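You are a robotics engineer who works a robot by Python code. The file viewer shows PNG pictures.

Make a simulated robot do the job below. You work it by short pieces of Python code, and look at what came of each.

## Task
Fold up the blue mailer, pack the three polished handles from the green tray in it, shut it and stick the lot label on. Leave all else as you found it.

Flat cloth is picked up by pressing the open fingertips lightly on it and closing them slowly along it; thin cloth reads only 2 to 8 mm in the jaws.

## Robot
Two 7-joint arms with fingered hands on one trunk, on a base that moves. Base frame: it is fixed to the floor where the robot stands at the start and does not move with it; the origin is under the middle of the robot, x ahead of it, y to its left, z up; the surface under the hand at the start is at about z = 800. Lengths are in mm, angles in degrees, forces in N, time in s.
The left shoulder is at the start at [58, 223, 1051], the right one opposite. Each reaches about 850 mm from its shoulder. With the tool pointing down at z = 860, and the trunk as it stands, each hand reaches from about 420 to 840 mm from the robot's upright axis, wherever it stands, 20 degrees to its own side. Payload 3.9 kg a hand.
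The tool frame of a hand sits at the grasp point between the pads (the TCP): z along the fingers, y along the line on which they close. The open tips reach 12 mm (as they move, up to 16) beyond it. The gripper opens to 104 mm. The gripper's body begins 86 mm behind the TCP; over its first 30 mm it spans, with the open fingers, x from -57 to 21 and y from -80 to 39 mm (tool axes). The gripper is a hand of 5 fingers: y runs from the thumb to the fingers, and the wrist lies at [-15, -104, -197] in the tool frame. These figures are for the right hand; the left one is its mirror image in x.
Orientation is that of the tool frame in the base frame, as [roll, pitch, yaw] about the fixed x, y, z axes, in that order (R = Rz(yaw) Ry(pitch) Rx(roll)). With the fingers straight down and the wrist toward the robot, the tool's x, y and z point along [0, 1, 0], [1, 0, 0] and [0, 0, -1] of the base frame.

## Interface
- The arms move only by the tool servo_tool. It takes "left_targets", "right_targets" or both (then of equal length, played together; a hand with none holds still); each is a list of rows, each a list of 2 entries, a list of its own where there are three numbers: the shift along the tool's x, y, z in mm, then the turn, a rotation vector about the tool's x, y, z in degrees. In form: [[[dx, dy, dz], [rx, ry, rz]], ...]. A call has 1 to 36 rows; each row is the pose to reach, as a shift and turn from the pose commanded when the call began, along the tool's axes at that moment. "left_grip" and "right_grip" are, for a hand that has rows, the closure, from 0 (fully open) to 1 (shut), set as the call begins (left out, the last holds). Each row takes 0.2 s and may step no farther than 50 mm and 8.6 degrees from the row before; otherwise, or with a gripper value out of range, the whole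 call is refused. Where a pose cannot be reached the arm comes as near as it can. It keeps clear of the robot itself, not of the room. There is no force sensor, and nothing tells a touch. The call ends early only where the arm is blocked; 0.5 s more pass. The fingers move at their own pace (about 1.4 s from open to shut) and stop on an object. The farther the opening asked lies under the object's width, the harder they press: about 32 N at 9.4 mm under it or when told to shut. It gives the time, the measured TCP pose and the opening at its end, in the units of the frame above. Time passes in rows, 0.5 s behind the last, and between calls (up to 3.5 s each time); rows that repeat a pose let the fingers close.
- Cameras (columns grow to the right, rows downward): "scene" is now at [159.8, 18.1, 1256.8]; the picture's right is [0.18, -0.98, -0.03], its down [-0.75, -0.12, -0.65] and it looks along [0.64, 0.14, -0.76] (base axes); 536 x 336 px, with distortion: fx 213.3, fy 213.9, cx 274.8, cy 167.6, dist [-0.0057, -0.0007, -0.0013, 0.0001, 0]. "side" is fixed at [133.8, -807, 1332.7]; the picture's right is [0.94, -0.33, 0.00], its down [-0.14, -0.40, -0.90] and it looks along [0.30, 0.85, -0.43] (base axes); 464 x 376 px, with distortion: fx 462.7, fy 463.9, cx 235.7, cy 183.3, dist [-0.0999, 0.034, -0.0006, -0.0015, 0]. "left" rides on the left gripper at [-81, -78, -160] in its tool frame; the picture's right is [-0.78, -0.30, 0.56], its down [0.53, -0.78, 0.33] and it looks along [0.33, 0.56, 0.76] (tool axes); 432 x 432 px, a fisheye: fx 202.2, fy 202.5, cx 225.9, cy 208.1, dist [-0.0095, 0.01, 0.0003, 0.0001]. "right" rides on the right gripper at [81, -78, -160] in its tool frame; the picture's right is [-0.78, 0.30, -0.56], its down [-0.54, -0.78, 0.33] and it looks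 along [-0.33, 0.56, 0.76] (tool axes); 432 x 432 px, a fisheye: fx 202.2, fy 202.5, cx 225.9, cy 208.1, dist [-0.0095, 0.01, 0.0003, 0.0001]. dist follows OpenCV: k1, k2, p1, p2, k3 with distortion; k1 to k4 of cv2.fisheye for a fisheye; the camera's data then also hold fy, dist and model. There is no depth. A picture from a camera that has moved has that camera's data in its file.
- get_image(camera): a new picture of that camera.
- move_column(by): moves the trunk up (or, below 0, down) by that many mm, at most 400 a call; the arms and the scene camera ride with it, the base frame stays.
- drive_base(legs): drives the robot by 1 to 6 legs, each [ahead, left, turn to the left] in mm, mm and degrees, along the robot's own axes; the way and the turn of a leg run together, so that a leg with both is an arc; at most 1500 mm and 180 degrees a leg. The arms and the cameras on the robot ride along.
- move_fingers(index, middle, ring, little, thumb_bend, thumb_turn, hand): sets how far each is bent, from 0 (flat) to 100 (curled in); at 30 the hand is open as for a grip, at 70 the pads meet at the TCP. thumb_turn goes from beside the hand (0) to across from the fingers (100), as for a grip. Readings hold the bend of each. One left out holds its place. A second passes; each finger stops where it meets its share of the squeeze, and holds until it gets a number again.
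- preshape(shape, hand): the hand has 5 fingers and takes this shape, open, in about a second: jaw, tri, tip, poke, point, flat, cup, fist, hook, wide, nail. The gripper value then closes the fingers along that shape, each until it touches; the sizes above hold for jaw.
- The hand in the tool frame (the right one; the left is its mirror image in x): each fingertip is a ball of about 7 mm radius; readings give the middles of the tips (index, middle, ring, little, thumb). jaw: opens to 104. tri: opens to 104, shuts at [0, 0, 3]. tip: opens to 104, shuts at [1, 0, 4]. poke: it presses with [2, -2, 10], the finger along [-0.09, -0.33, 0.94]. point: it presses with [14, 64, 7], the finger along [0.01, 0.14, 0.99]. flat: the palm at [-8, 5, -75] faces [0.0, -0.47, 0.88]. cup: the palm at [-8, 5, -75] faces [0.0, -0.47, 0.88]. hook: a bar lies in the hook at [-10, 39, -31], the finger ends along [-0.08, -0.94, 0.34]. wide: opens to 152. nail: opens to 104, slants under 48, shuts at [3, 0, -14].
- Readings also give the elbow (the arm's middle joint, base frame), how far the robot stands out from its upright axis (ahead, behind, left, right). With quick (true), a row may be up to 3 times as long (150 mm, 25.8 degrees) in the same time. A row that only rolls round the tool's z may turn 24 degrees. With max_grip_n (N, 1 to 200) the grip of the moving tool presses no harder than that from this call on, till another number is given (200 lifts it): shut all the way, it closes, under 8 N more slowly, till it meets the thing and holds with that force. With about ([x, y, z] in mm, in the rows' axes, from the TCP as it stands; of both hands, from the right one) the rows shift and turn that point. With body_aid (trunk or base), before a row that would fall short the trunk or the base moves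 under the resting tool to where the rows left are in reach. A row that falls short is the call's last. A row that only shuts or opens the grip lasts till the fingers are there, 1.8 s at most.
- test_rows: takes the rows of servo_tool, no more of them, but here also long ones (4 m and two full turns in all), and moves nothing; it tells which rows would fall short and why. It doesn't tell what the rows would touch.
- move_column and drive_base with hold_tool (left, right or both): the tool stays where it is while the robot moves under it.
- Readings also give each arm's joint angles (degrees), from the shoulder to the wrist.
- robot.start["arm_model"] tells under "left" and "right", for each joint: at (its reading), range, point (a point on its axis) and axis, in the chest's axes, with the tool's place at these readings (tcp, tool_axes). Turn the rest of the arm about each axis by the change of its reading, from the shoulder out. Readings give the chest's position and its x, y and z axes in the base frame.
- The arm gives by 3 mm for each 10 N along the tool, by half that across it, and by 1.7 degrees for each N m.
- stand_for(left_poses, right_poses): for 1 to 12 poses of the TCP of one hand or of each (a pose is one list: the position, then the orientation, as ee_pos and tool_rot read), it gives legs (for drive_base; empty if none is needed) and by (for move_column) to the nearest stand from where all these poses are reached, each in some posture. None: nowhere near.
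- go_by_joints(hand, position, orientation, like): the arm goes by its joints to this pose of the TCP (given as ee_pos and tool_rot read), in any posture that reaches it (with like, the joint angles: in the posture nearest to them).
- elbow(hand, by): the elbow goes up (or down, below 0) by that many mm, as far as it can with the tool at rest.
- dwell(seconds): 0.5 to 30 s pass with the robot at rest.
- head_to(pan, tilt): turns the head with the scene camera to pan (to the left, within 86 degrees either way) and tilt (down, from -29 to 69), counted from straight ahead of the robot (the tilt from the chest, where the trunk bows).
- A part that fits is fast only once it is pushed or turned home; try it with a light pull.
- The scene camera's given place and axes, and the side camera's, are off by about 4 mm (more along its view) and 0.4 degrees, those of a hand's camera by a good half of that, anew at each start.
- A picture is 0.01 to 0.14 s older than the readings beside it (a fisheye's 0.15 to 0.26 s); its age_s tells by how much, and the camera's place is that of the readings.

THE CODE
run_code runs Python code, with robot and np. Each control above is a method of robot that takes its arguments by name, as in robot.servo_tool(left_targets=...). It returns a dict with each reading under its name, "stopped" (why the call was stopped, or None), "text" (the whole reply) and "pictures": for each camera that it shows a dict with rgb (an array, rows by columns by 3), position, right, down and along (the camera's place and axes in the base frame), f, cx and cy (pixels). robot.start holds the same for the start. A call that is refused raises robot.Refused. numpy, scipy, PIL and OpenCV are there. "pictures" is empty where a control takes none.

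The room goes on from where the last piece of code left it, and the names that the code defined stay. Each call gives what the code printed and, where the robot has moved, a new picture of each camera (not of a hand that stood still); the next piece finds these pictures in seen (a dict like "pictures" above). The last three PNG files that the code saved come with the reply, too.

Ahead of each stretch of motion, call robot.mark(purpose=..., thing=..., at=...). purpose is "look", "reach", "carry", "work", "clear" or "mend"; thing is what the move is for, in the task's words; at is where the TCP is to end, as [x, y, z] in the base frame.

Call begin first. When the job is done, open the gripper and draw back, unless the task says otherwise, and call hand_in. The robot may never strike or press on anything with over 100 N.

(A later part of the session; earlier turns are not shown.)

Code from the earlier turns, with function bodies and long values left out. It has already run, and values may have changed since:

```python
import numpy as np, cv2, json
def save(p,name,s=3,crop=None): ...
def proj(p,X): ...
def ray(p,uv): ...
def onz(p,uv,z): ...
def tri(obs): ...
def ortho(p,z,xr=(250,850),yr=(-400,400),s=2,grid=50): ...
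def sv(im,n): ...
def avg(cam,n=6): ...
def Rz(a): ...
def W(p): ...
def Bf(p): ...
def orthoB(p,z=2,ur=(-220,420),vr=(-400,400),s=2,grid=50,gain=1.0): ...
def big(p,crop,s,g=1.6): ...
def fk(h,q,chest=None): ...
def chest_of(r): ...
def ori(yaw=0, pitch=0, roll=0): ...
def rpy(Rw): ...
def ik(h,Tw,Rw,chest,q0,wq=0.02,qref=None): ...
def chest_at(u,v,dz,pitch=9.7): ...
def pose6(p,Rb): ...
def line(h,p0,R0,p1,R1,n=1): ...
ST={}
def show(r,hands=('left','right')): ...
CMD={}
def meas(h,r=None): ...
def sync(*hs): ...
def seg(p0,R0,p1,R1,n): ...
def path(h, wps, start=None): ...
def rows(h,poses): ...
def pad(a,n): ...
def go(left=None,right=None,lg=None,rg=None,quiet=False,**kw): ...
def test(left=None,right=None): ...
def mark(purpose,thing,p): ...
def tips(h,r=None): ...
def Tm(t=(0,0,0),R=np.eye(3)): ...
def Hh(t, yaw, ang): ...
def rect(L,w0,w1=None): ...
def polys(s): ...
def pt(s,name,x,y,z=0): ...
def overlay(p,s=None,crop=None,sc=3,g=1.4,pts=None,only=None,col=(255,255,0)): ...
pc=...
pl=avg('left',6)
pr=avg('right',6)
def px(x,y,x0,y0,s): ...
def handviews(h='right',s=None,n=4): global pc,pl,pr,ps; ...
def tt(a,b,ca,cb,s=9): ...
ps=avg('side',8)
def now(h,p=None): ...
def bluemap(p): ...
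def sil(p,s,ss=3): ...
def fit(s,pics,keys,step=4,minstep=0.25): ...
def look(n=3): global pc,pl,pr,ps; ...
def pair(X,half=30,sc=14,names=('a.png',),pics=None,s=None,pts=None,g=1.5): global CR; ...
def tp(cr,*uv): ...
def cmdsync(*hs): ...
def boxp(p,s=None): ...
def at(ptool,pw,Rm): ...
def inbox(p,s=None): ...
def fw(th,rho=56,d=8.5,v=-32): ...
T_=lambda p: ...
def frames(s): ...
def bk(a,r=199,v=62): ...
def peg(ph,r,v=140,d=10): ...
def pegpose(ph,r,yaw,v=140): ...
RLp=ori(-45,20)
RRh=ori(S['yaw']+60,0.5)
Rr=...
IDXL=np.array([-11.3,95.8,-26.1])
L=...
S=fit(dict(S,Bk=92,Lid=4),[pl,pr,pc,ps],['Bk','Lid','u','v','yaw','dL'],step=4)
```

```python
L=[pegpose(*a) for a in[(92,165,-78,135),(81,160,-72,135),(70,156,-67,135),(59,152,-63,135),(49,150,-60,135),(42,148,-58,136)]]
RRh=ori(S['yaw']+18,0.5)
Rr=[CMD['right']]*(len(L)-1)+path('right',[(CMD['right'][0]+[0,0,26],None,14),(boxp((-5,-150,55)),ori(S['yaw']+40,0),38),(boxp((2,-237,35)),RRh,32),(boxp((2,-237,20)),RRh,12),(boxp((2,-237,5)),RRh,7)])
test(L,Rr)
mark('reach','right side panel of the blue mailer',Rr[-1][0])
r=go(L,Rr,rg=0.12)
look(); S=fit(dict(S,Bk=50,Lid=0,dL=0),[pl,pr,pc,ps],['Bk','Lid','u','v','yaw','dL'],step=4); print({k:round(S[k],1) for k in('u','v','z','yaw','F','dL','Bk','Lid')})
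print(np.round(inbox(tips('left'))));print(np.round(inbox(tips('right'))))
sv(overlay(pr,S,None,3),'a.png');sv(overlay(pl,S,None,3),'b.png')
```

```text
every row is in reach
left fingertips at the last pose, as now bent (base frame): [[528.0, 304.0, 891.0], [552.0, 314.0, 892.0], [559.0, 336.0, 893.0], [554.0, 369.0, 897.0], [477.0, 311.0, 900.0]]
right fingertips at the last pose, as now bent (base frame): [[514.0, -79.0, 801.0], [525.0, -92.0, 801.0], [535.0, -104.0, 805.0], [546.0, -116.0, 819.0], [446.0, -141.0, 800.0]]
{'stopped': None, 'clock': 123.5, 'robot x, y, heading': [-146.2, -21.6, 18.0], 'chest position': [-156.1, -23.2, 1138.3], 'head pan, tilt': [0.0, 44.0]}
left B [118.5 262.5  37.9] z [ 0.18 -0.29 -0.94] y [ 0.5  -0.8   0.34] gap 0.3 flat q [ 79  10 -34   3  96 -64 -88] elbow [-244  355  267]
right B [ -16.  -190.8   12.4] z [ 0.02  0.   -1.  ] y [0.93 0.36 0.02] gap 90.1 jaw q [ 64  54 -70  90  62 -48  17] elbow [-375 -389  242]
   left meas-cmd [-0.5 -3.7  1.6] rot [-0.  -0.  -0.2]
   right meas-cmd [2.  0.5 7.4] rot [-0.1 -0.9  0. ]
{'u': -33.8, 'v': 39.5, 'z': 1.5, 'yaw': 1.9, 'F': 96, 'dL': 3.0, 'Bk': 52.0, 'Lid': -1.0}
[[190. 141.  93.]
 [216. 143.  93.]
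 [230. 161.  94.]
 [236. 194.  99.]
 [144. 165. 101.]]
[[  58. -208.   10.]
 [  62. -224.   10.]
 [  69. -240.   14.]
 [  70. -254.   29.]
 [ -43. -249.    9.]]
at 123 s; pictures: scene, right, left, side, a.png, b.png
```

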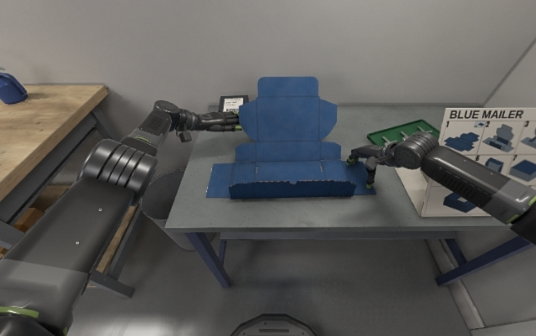

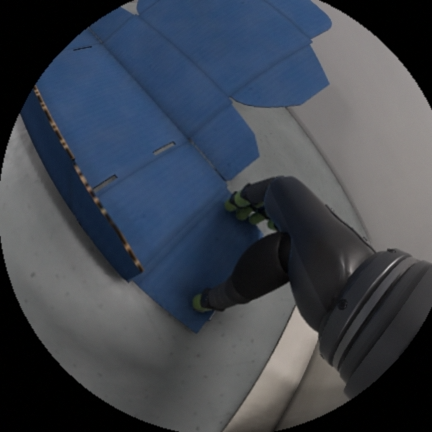

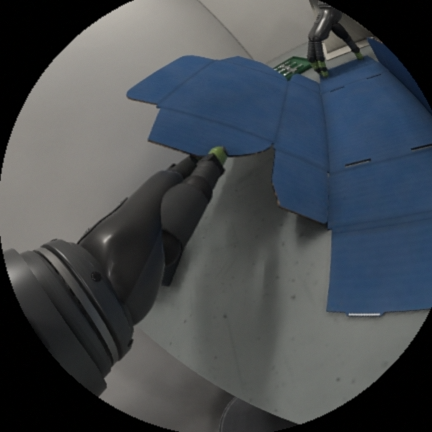

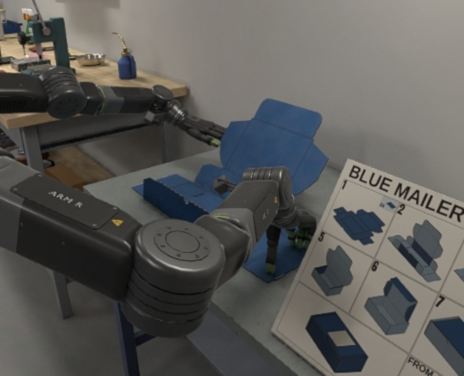

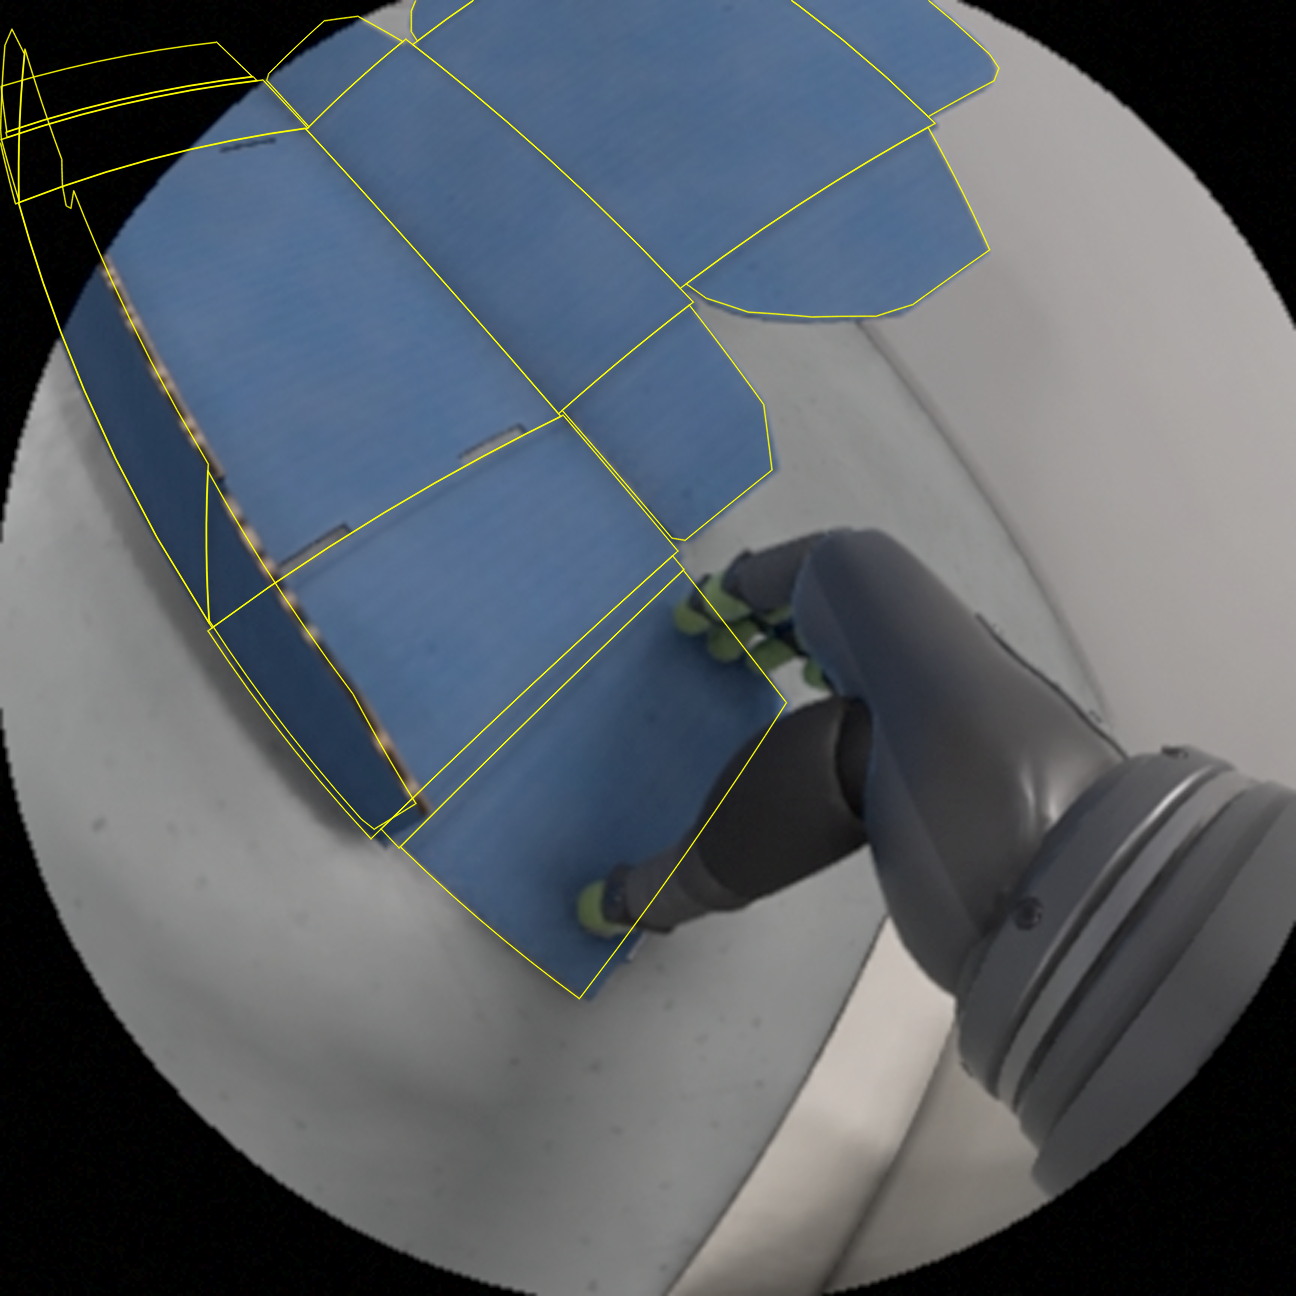

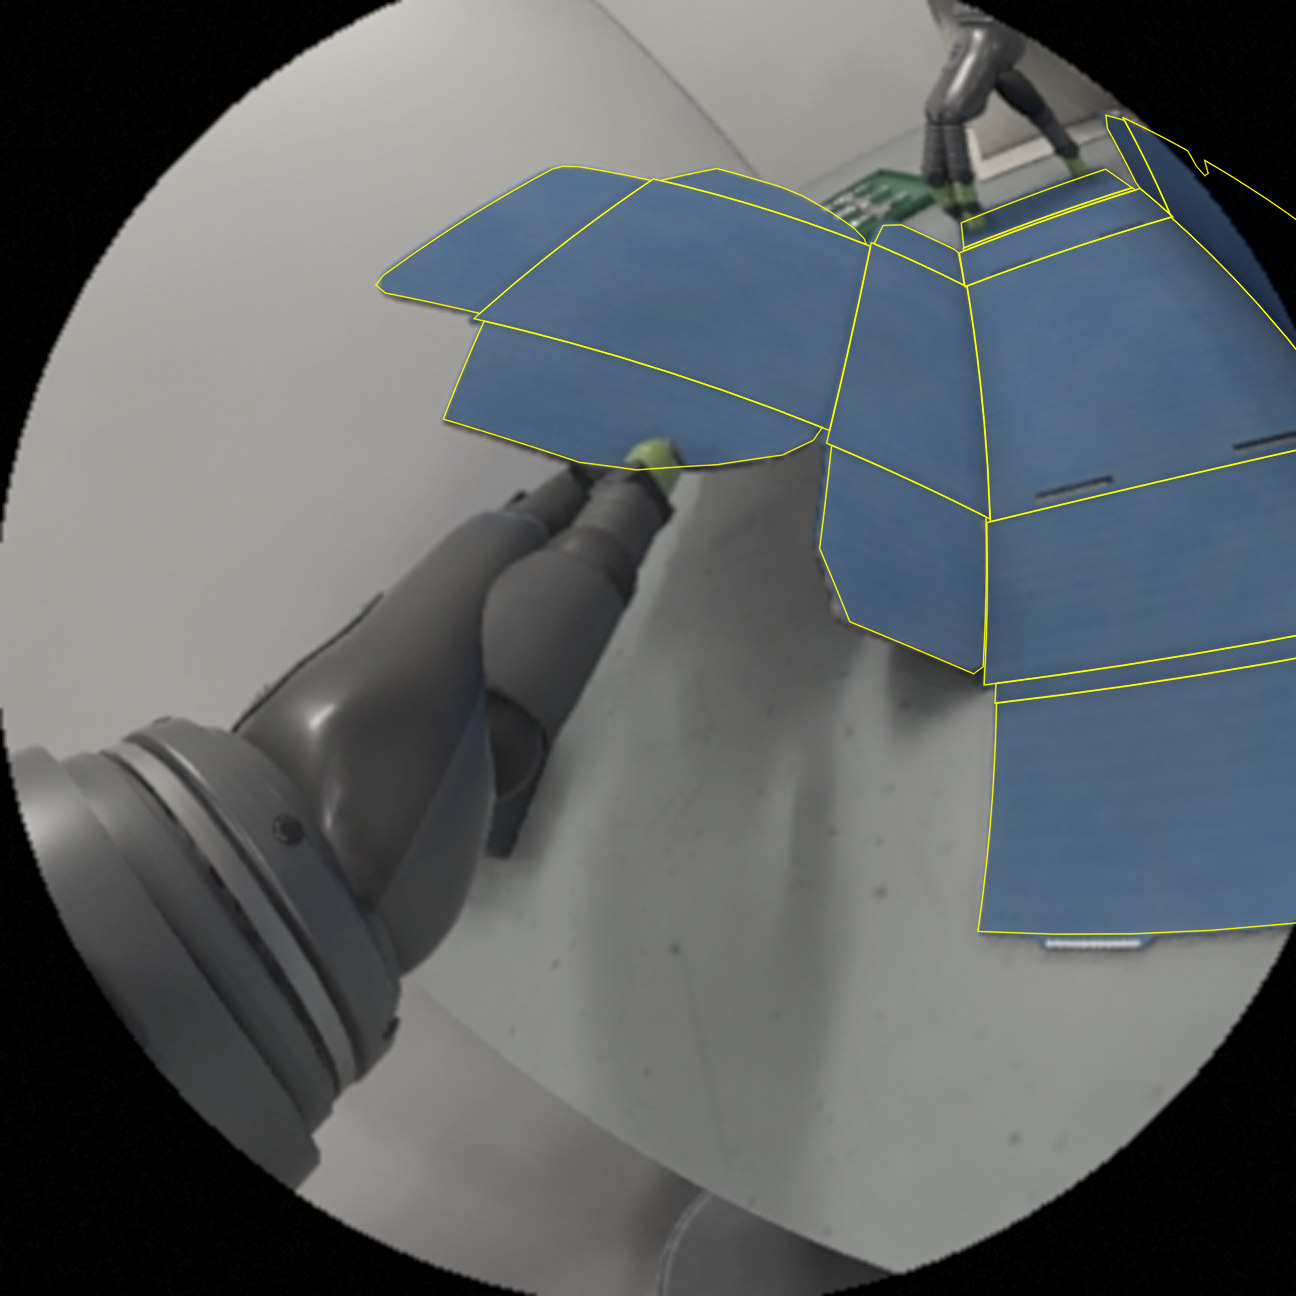

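```python
def pegpose(ph,r,yaw,v=140,pitch=20):
    Rm=ori(yaw,pitch); return (at(IDXL,peg(ph,r,v),Rm),Rm)
L=[pegpose(*a) for a in[(49,150,-59,140),(56,152,-62,138),(64,154,-65,136),(72,154,-68,135),(80,154,-71,134),(88,154,-75,133),(95,153,-80,133,19),(102,152,-85,133,18),(109,151,-90,133,16),(116,150,-94,133,14),(123,150,-96,133,12)]]
test(L)
mark('work','back wall of the blue mailer',L[-1][0])
r=go(L)
look(); S=fit(dict(S,Bk=116,Lid=8,dL=6),[pl,pr,pc,ps],['Bk','Lid','u','v','yaw','dL','eBL','eBR'],step=4); print({k:round(S[k],1) for k in('u','v','z','yaw','F','dL','Bk','Lid','eBL','eBR')})
print(np.round(inbox(tips('left'))))
sv(overlay(pr,S,None,3),'a.png');sv(overlay(pl,S,None,3),'b.png')
```

```text
every row is in reach
left fingertips at the last pose, as now bent (base frame): [[354.0, 229.0, 931.0], [379.0, 223.0, 929.0], [398.0, 236.0, 932.0], [416.0, 264.0, 940.0], [318.0, 265.0, 946.0]]
{'stopped': None, 'clock': 126.3, 'robot x, y, heading': [-146.2, -21.5, 18.0], 'chest position': [-156.5, -23.4, 1139.8], 'head pan, tilt': [0.0, 44.0]}
left B [-14.6 258.5  87.9] z [-0.02 -0.21 -0.98] y [-0.09 -0.97  0.21] gap 0.3 flat q [ 69  26 -43  50  99 -92 -80] elbow [-281  440  224]
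   left meas-cmd [ 0.3 -0.6  0.1] rot [-0.3  0.2  0.4]
{'u': -43.5, 'v': 36.5, 'z': 1.5, 'yaw': 5.2, 'F': 96, 'dL': 7.8, 'Bk': 113.0, 'Lid': 6.0, 'eBL': -0.2, 'eBR': 1.2}
[[ 21. 133. 132.]
 [ 42. 118. 130.]
 [ 64. 123. 132.]
 [ 90. 143. 140.]
 [  1. 181. 146.]]
at 126 s; pictures: scene, left, side, a.png, b.png
```

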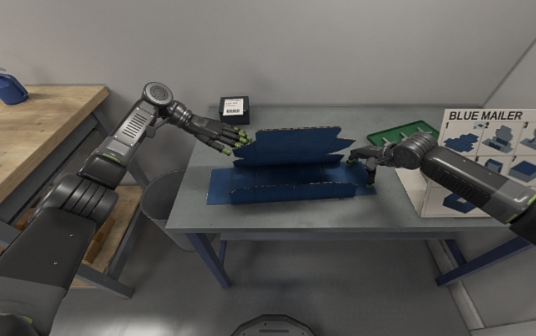

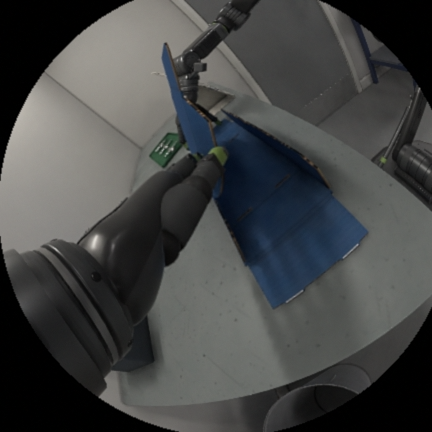

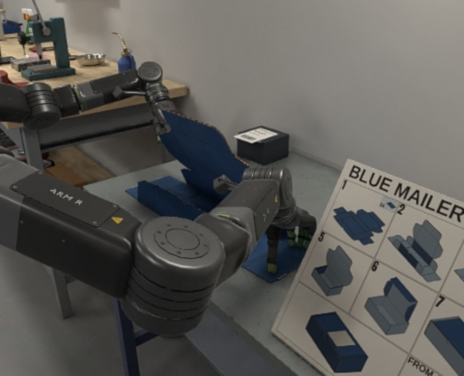

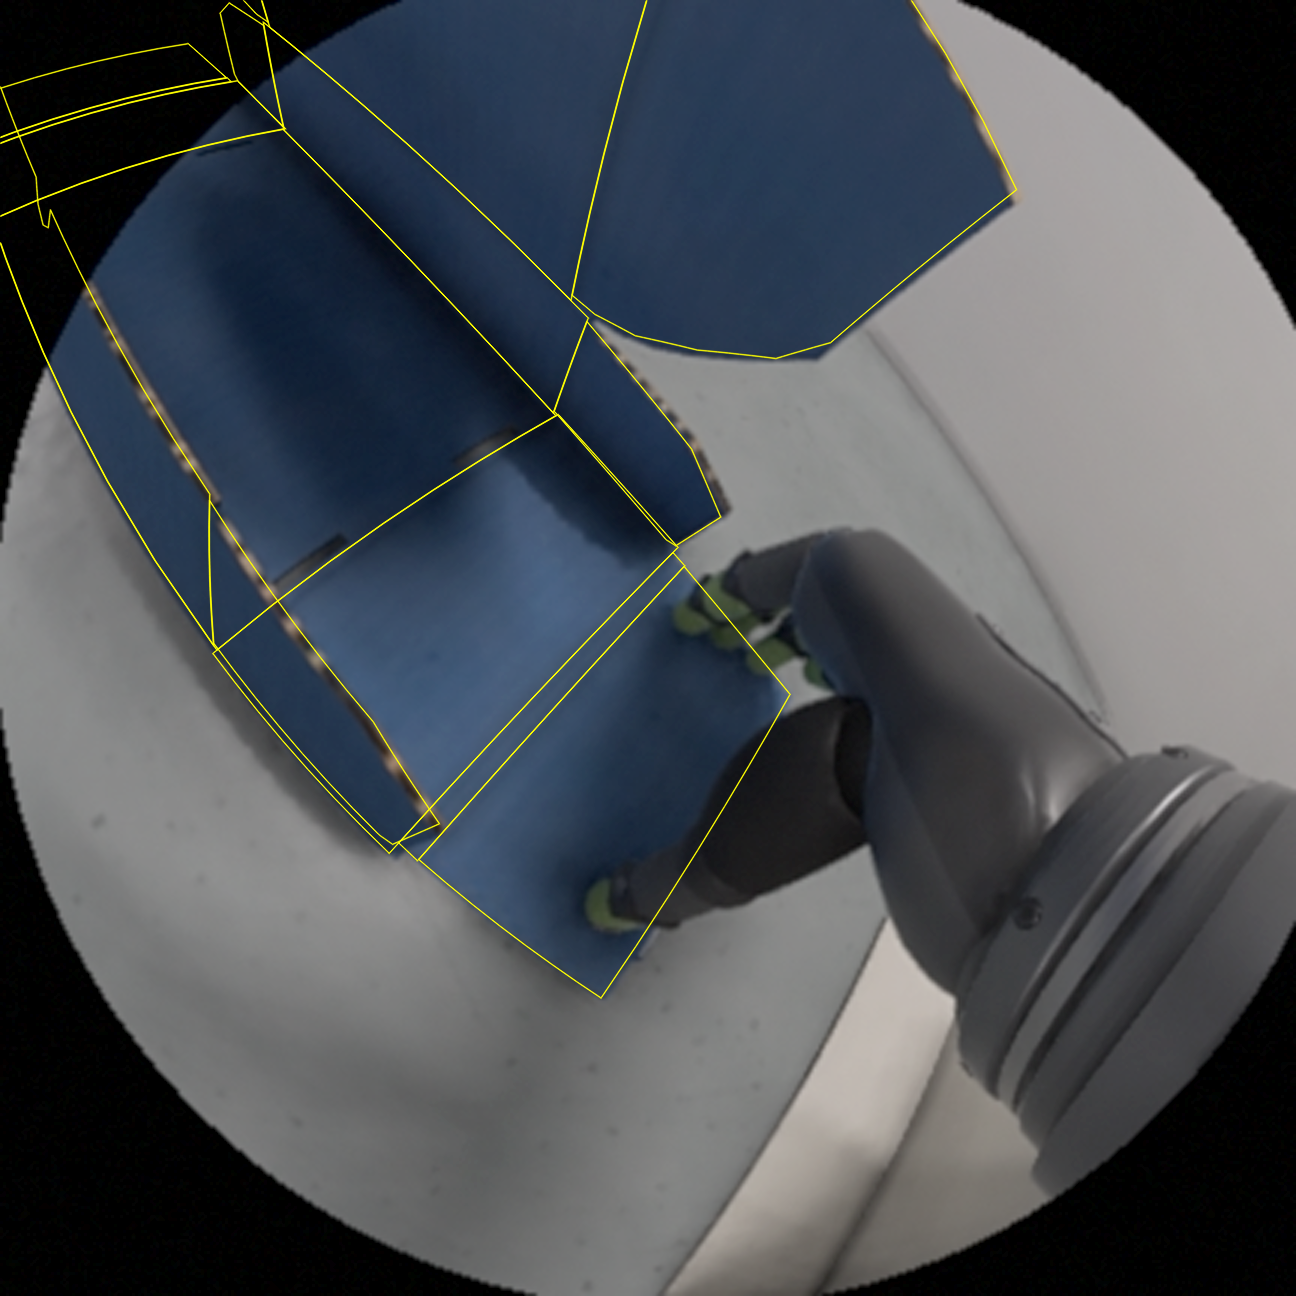

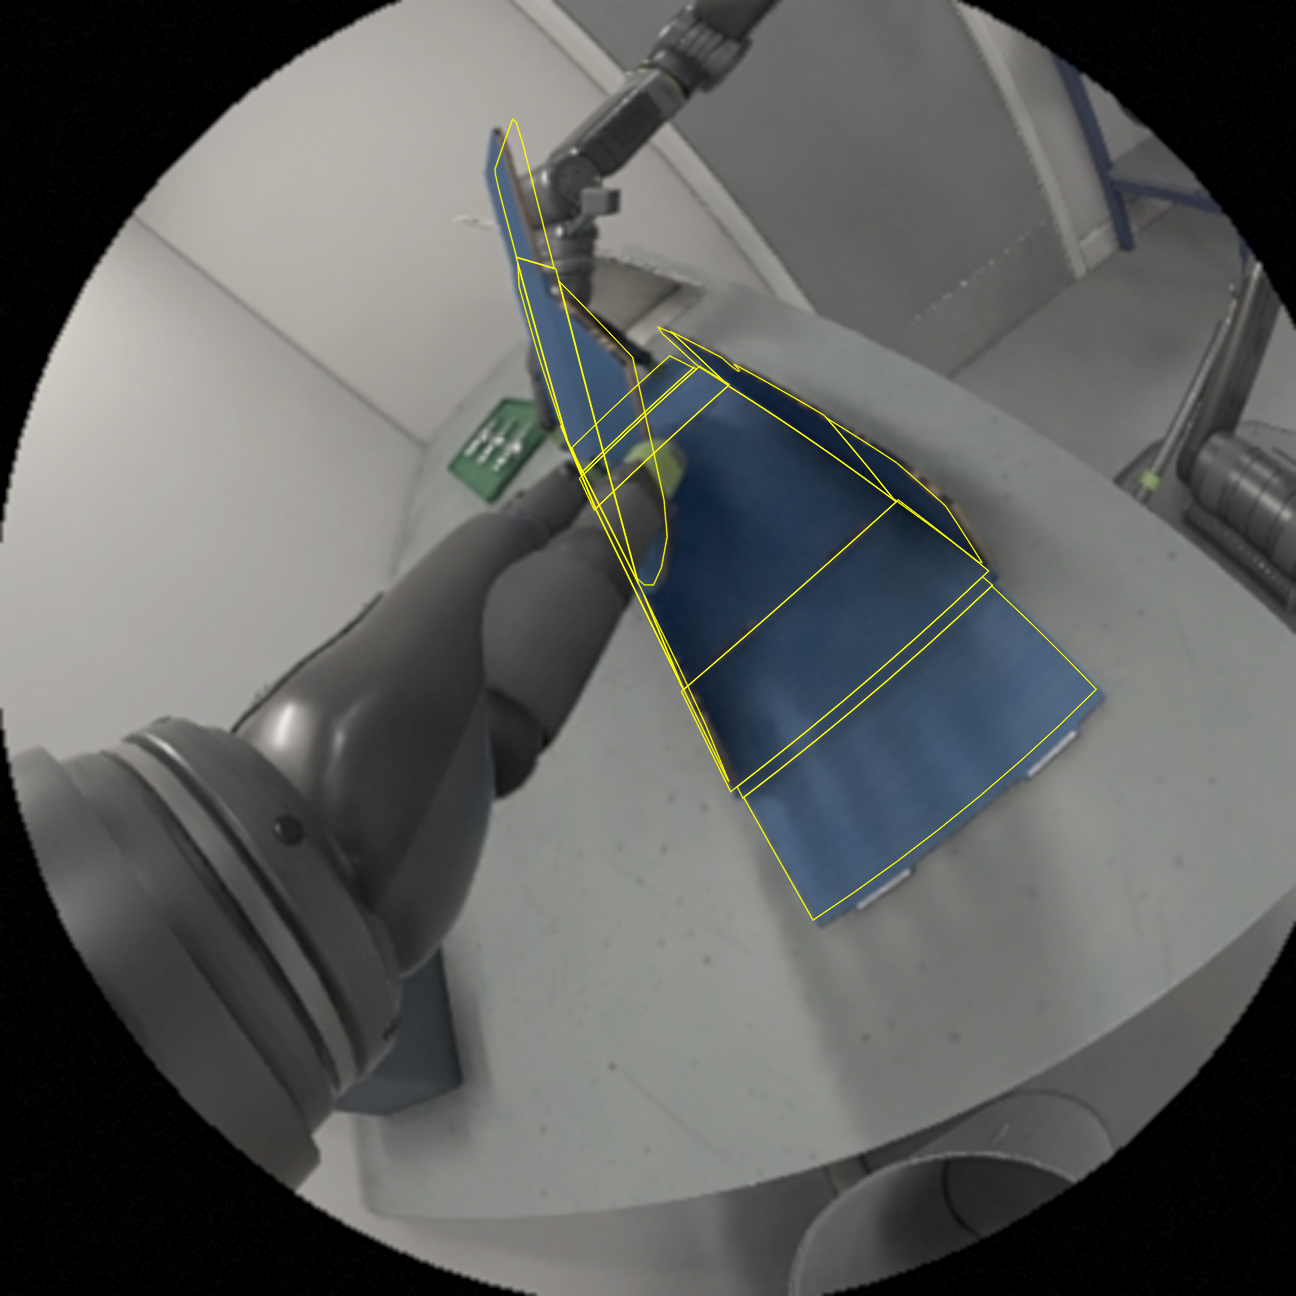

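```python
L=[pegpose(*a) for a in[(123,143,-94,133,12),(129,143,-94,133,12),(135,143,-94,133,12),(140,143,-94,133,12)]]
mark('work','back wall of the blue mailer',L[-1][0])
r=go(L,quiet=True)
look(2); S=fit(dict(S,Bk=133),[pl,pr,pc,ps],['Bk','Lid','u','v','yaw','dL','eBL','eBR'],step=2); print({k:round(S[k],1) for k in('u','v','z','yaw','F','dL','Bk','Lid','eBL','eBR')})
print(np.round(inbox(tips('left'))))
sv(overlay(pr,S,None,3),'a.png');sv(overlay(pl,S,None,3),'b.png')
```

```text
{'u': -44.0, 'v': 39.0, 'z': 1.5, 'yaw': 5.3, 'F': 96, 'dL': 9.0, 'Bk': 133.2, 'Lid': 7.2, 'eBL': 1.8, 'eBR': 0.5}
[[-26. 128. 106.]
 [ -5. 114.  98.]
 [ 17. 119. 101.]
 [ 43. 140. 109.]
 [-47. 175. 114.]]
at 128 s; pictures: scene, left, side, a.png, b.png
```

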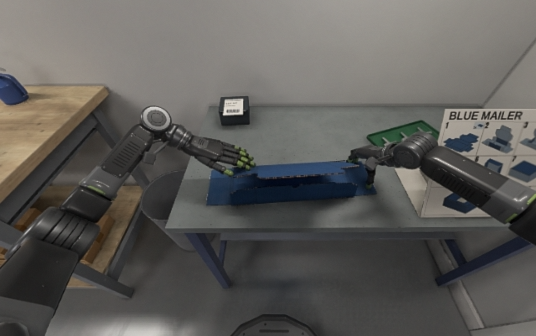

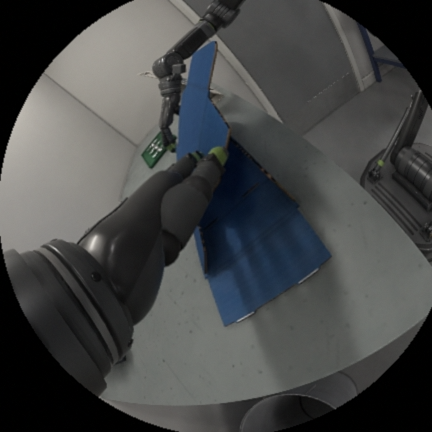

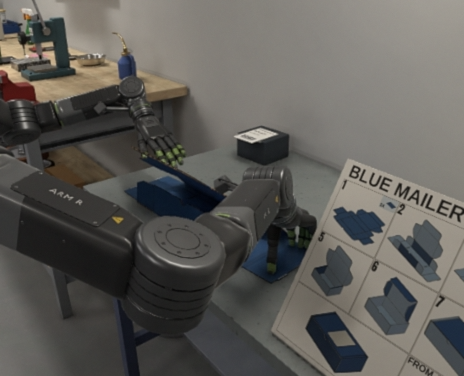

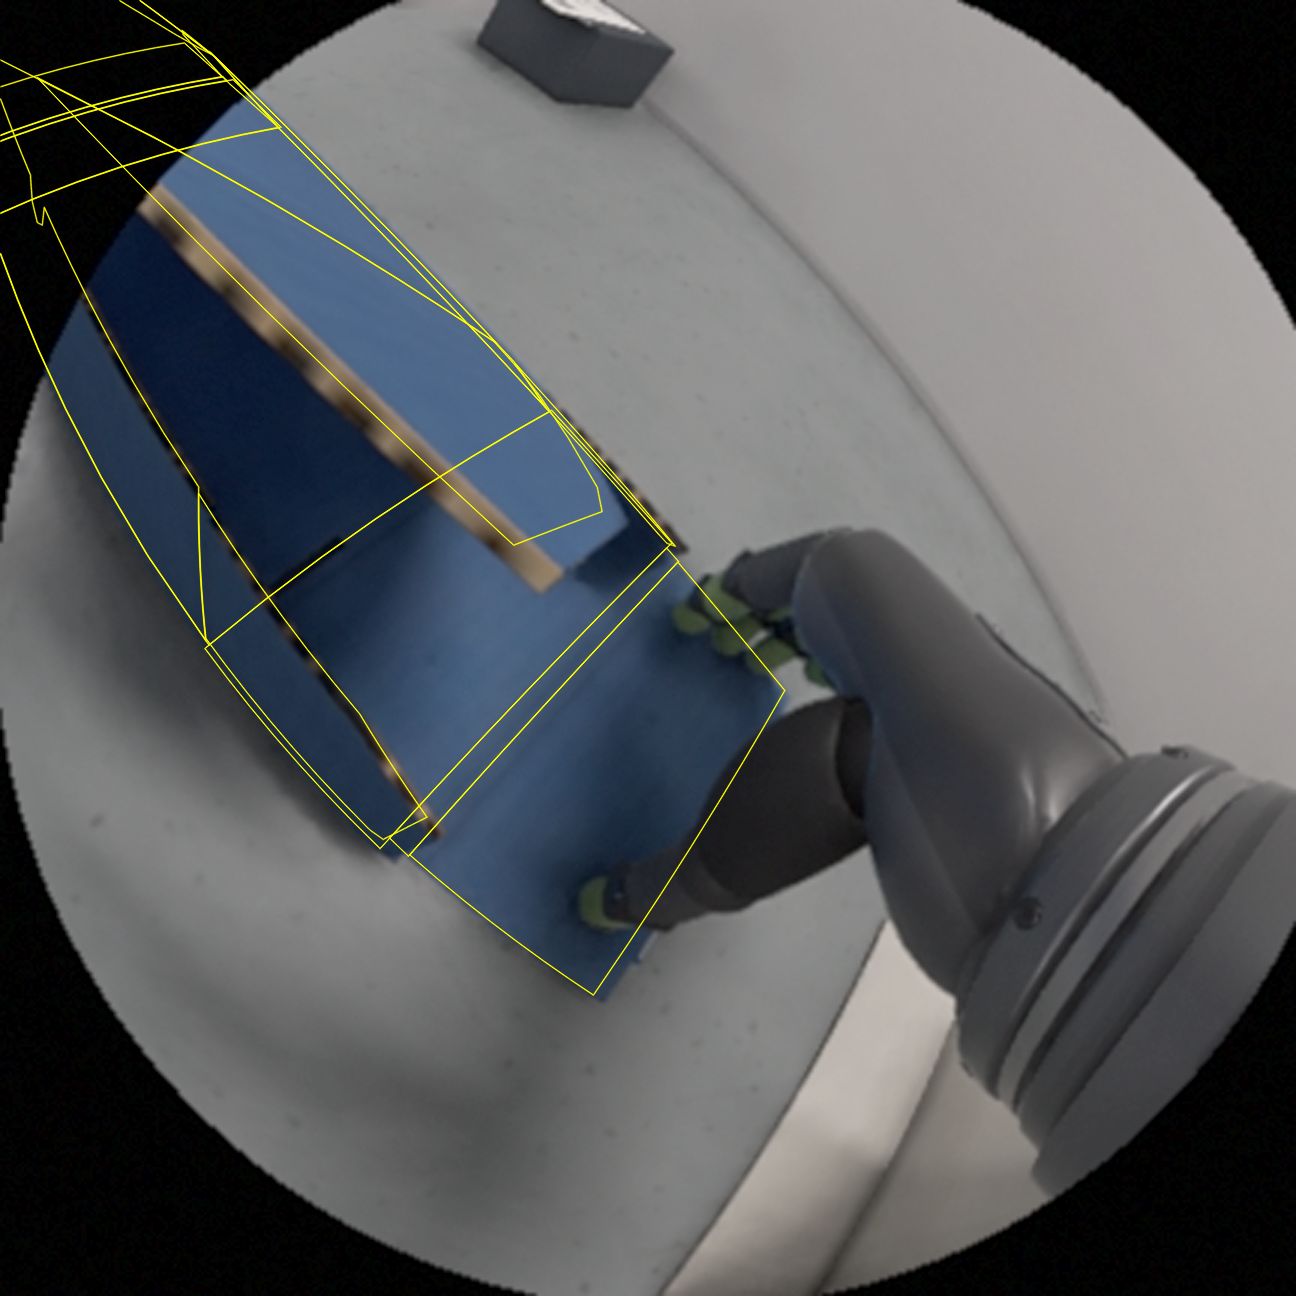

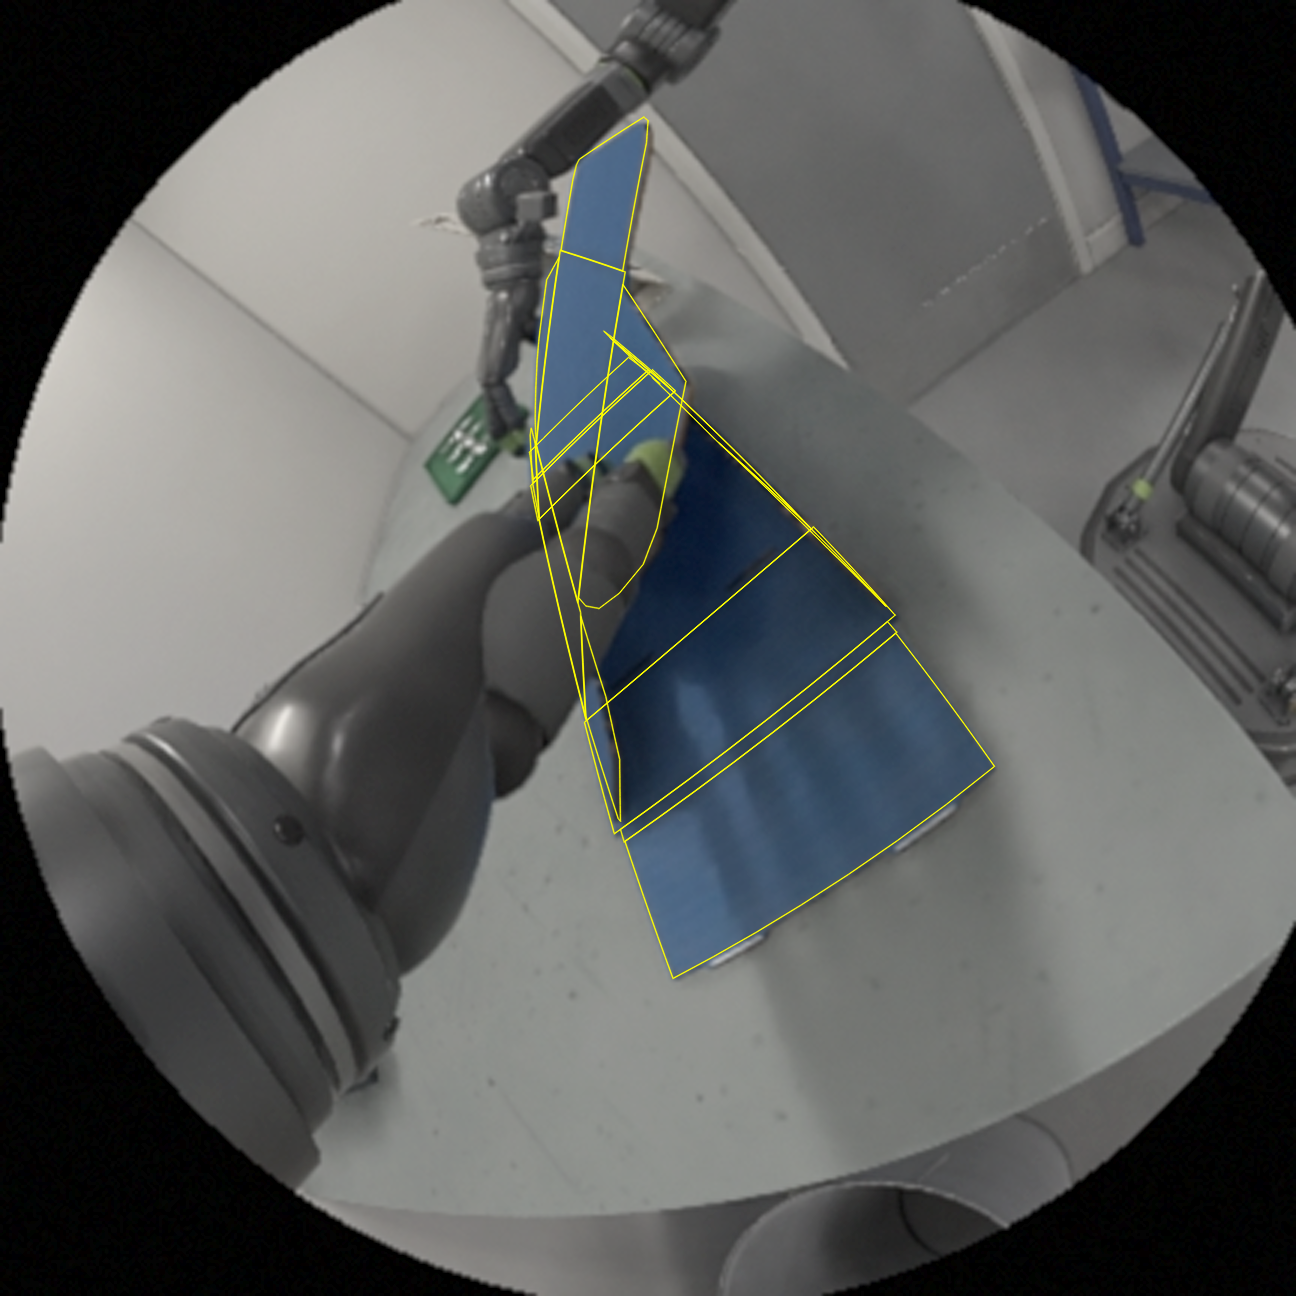

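```python
L=[pegpose(*a) for a in[(130,145,-93,136,13),(119,148,-90,138,15),(108,150,-86,140,17),(97,150,-81,142,19),(87,150,-76,143,20),(78,150,-72,145,20)]]
r=go(L,quiet=True)
look(); S=fit(dict(S,Bk=86,Lid=0,dL=3,eBL=0,eBR=0),[pl,pr,pc,ps],['Bk','Lid','u','v','yaw','dL','eBL','eBR','F'],step=2); print({k:round(S[k],1) for k in('u','v','z','yaw','F','dL','Bk','Lid','eBL','eBR')})
print(np.round(inbox(tips('left'))))
sv(overlay(pr,S,None,3),'a.png');sv(overlay(pl,S,None,3),'b.png');sv(overlay(ps,S,(70,50,350,320),4),'c.png')
```

```text
{'u': -43.0, 'v': 36.0, 'z': 1.5, 'yaw': 5.1, 'F': 98.8, 'dL': 5.2, 'Bk': 87.8, 'Lid': 0.5, 'eBL': 0.2, 'eBR': 0.5}
[[114. 148. 146.]
 [140. 142. 145.]
 [158. 156. 146.]
 [174. 186. 151.]
 [ 77. 185. 153.]]
at 129 s; pictures: scene, left, side, a.png, b.png, c.png
```

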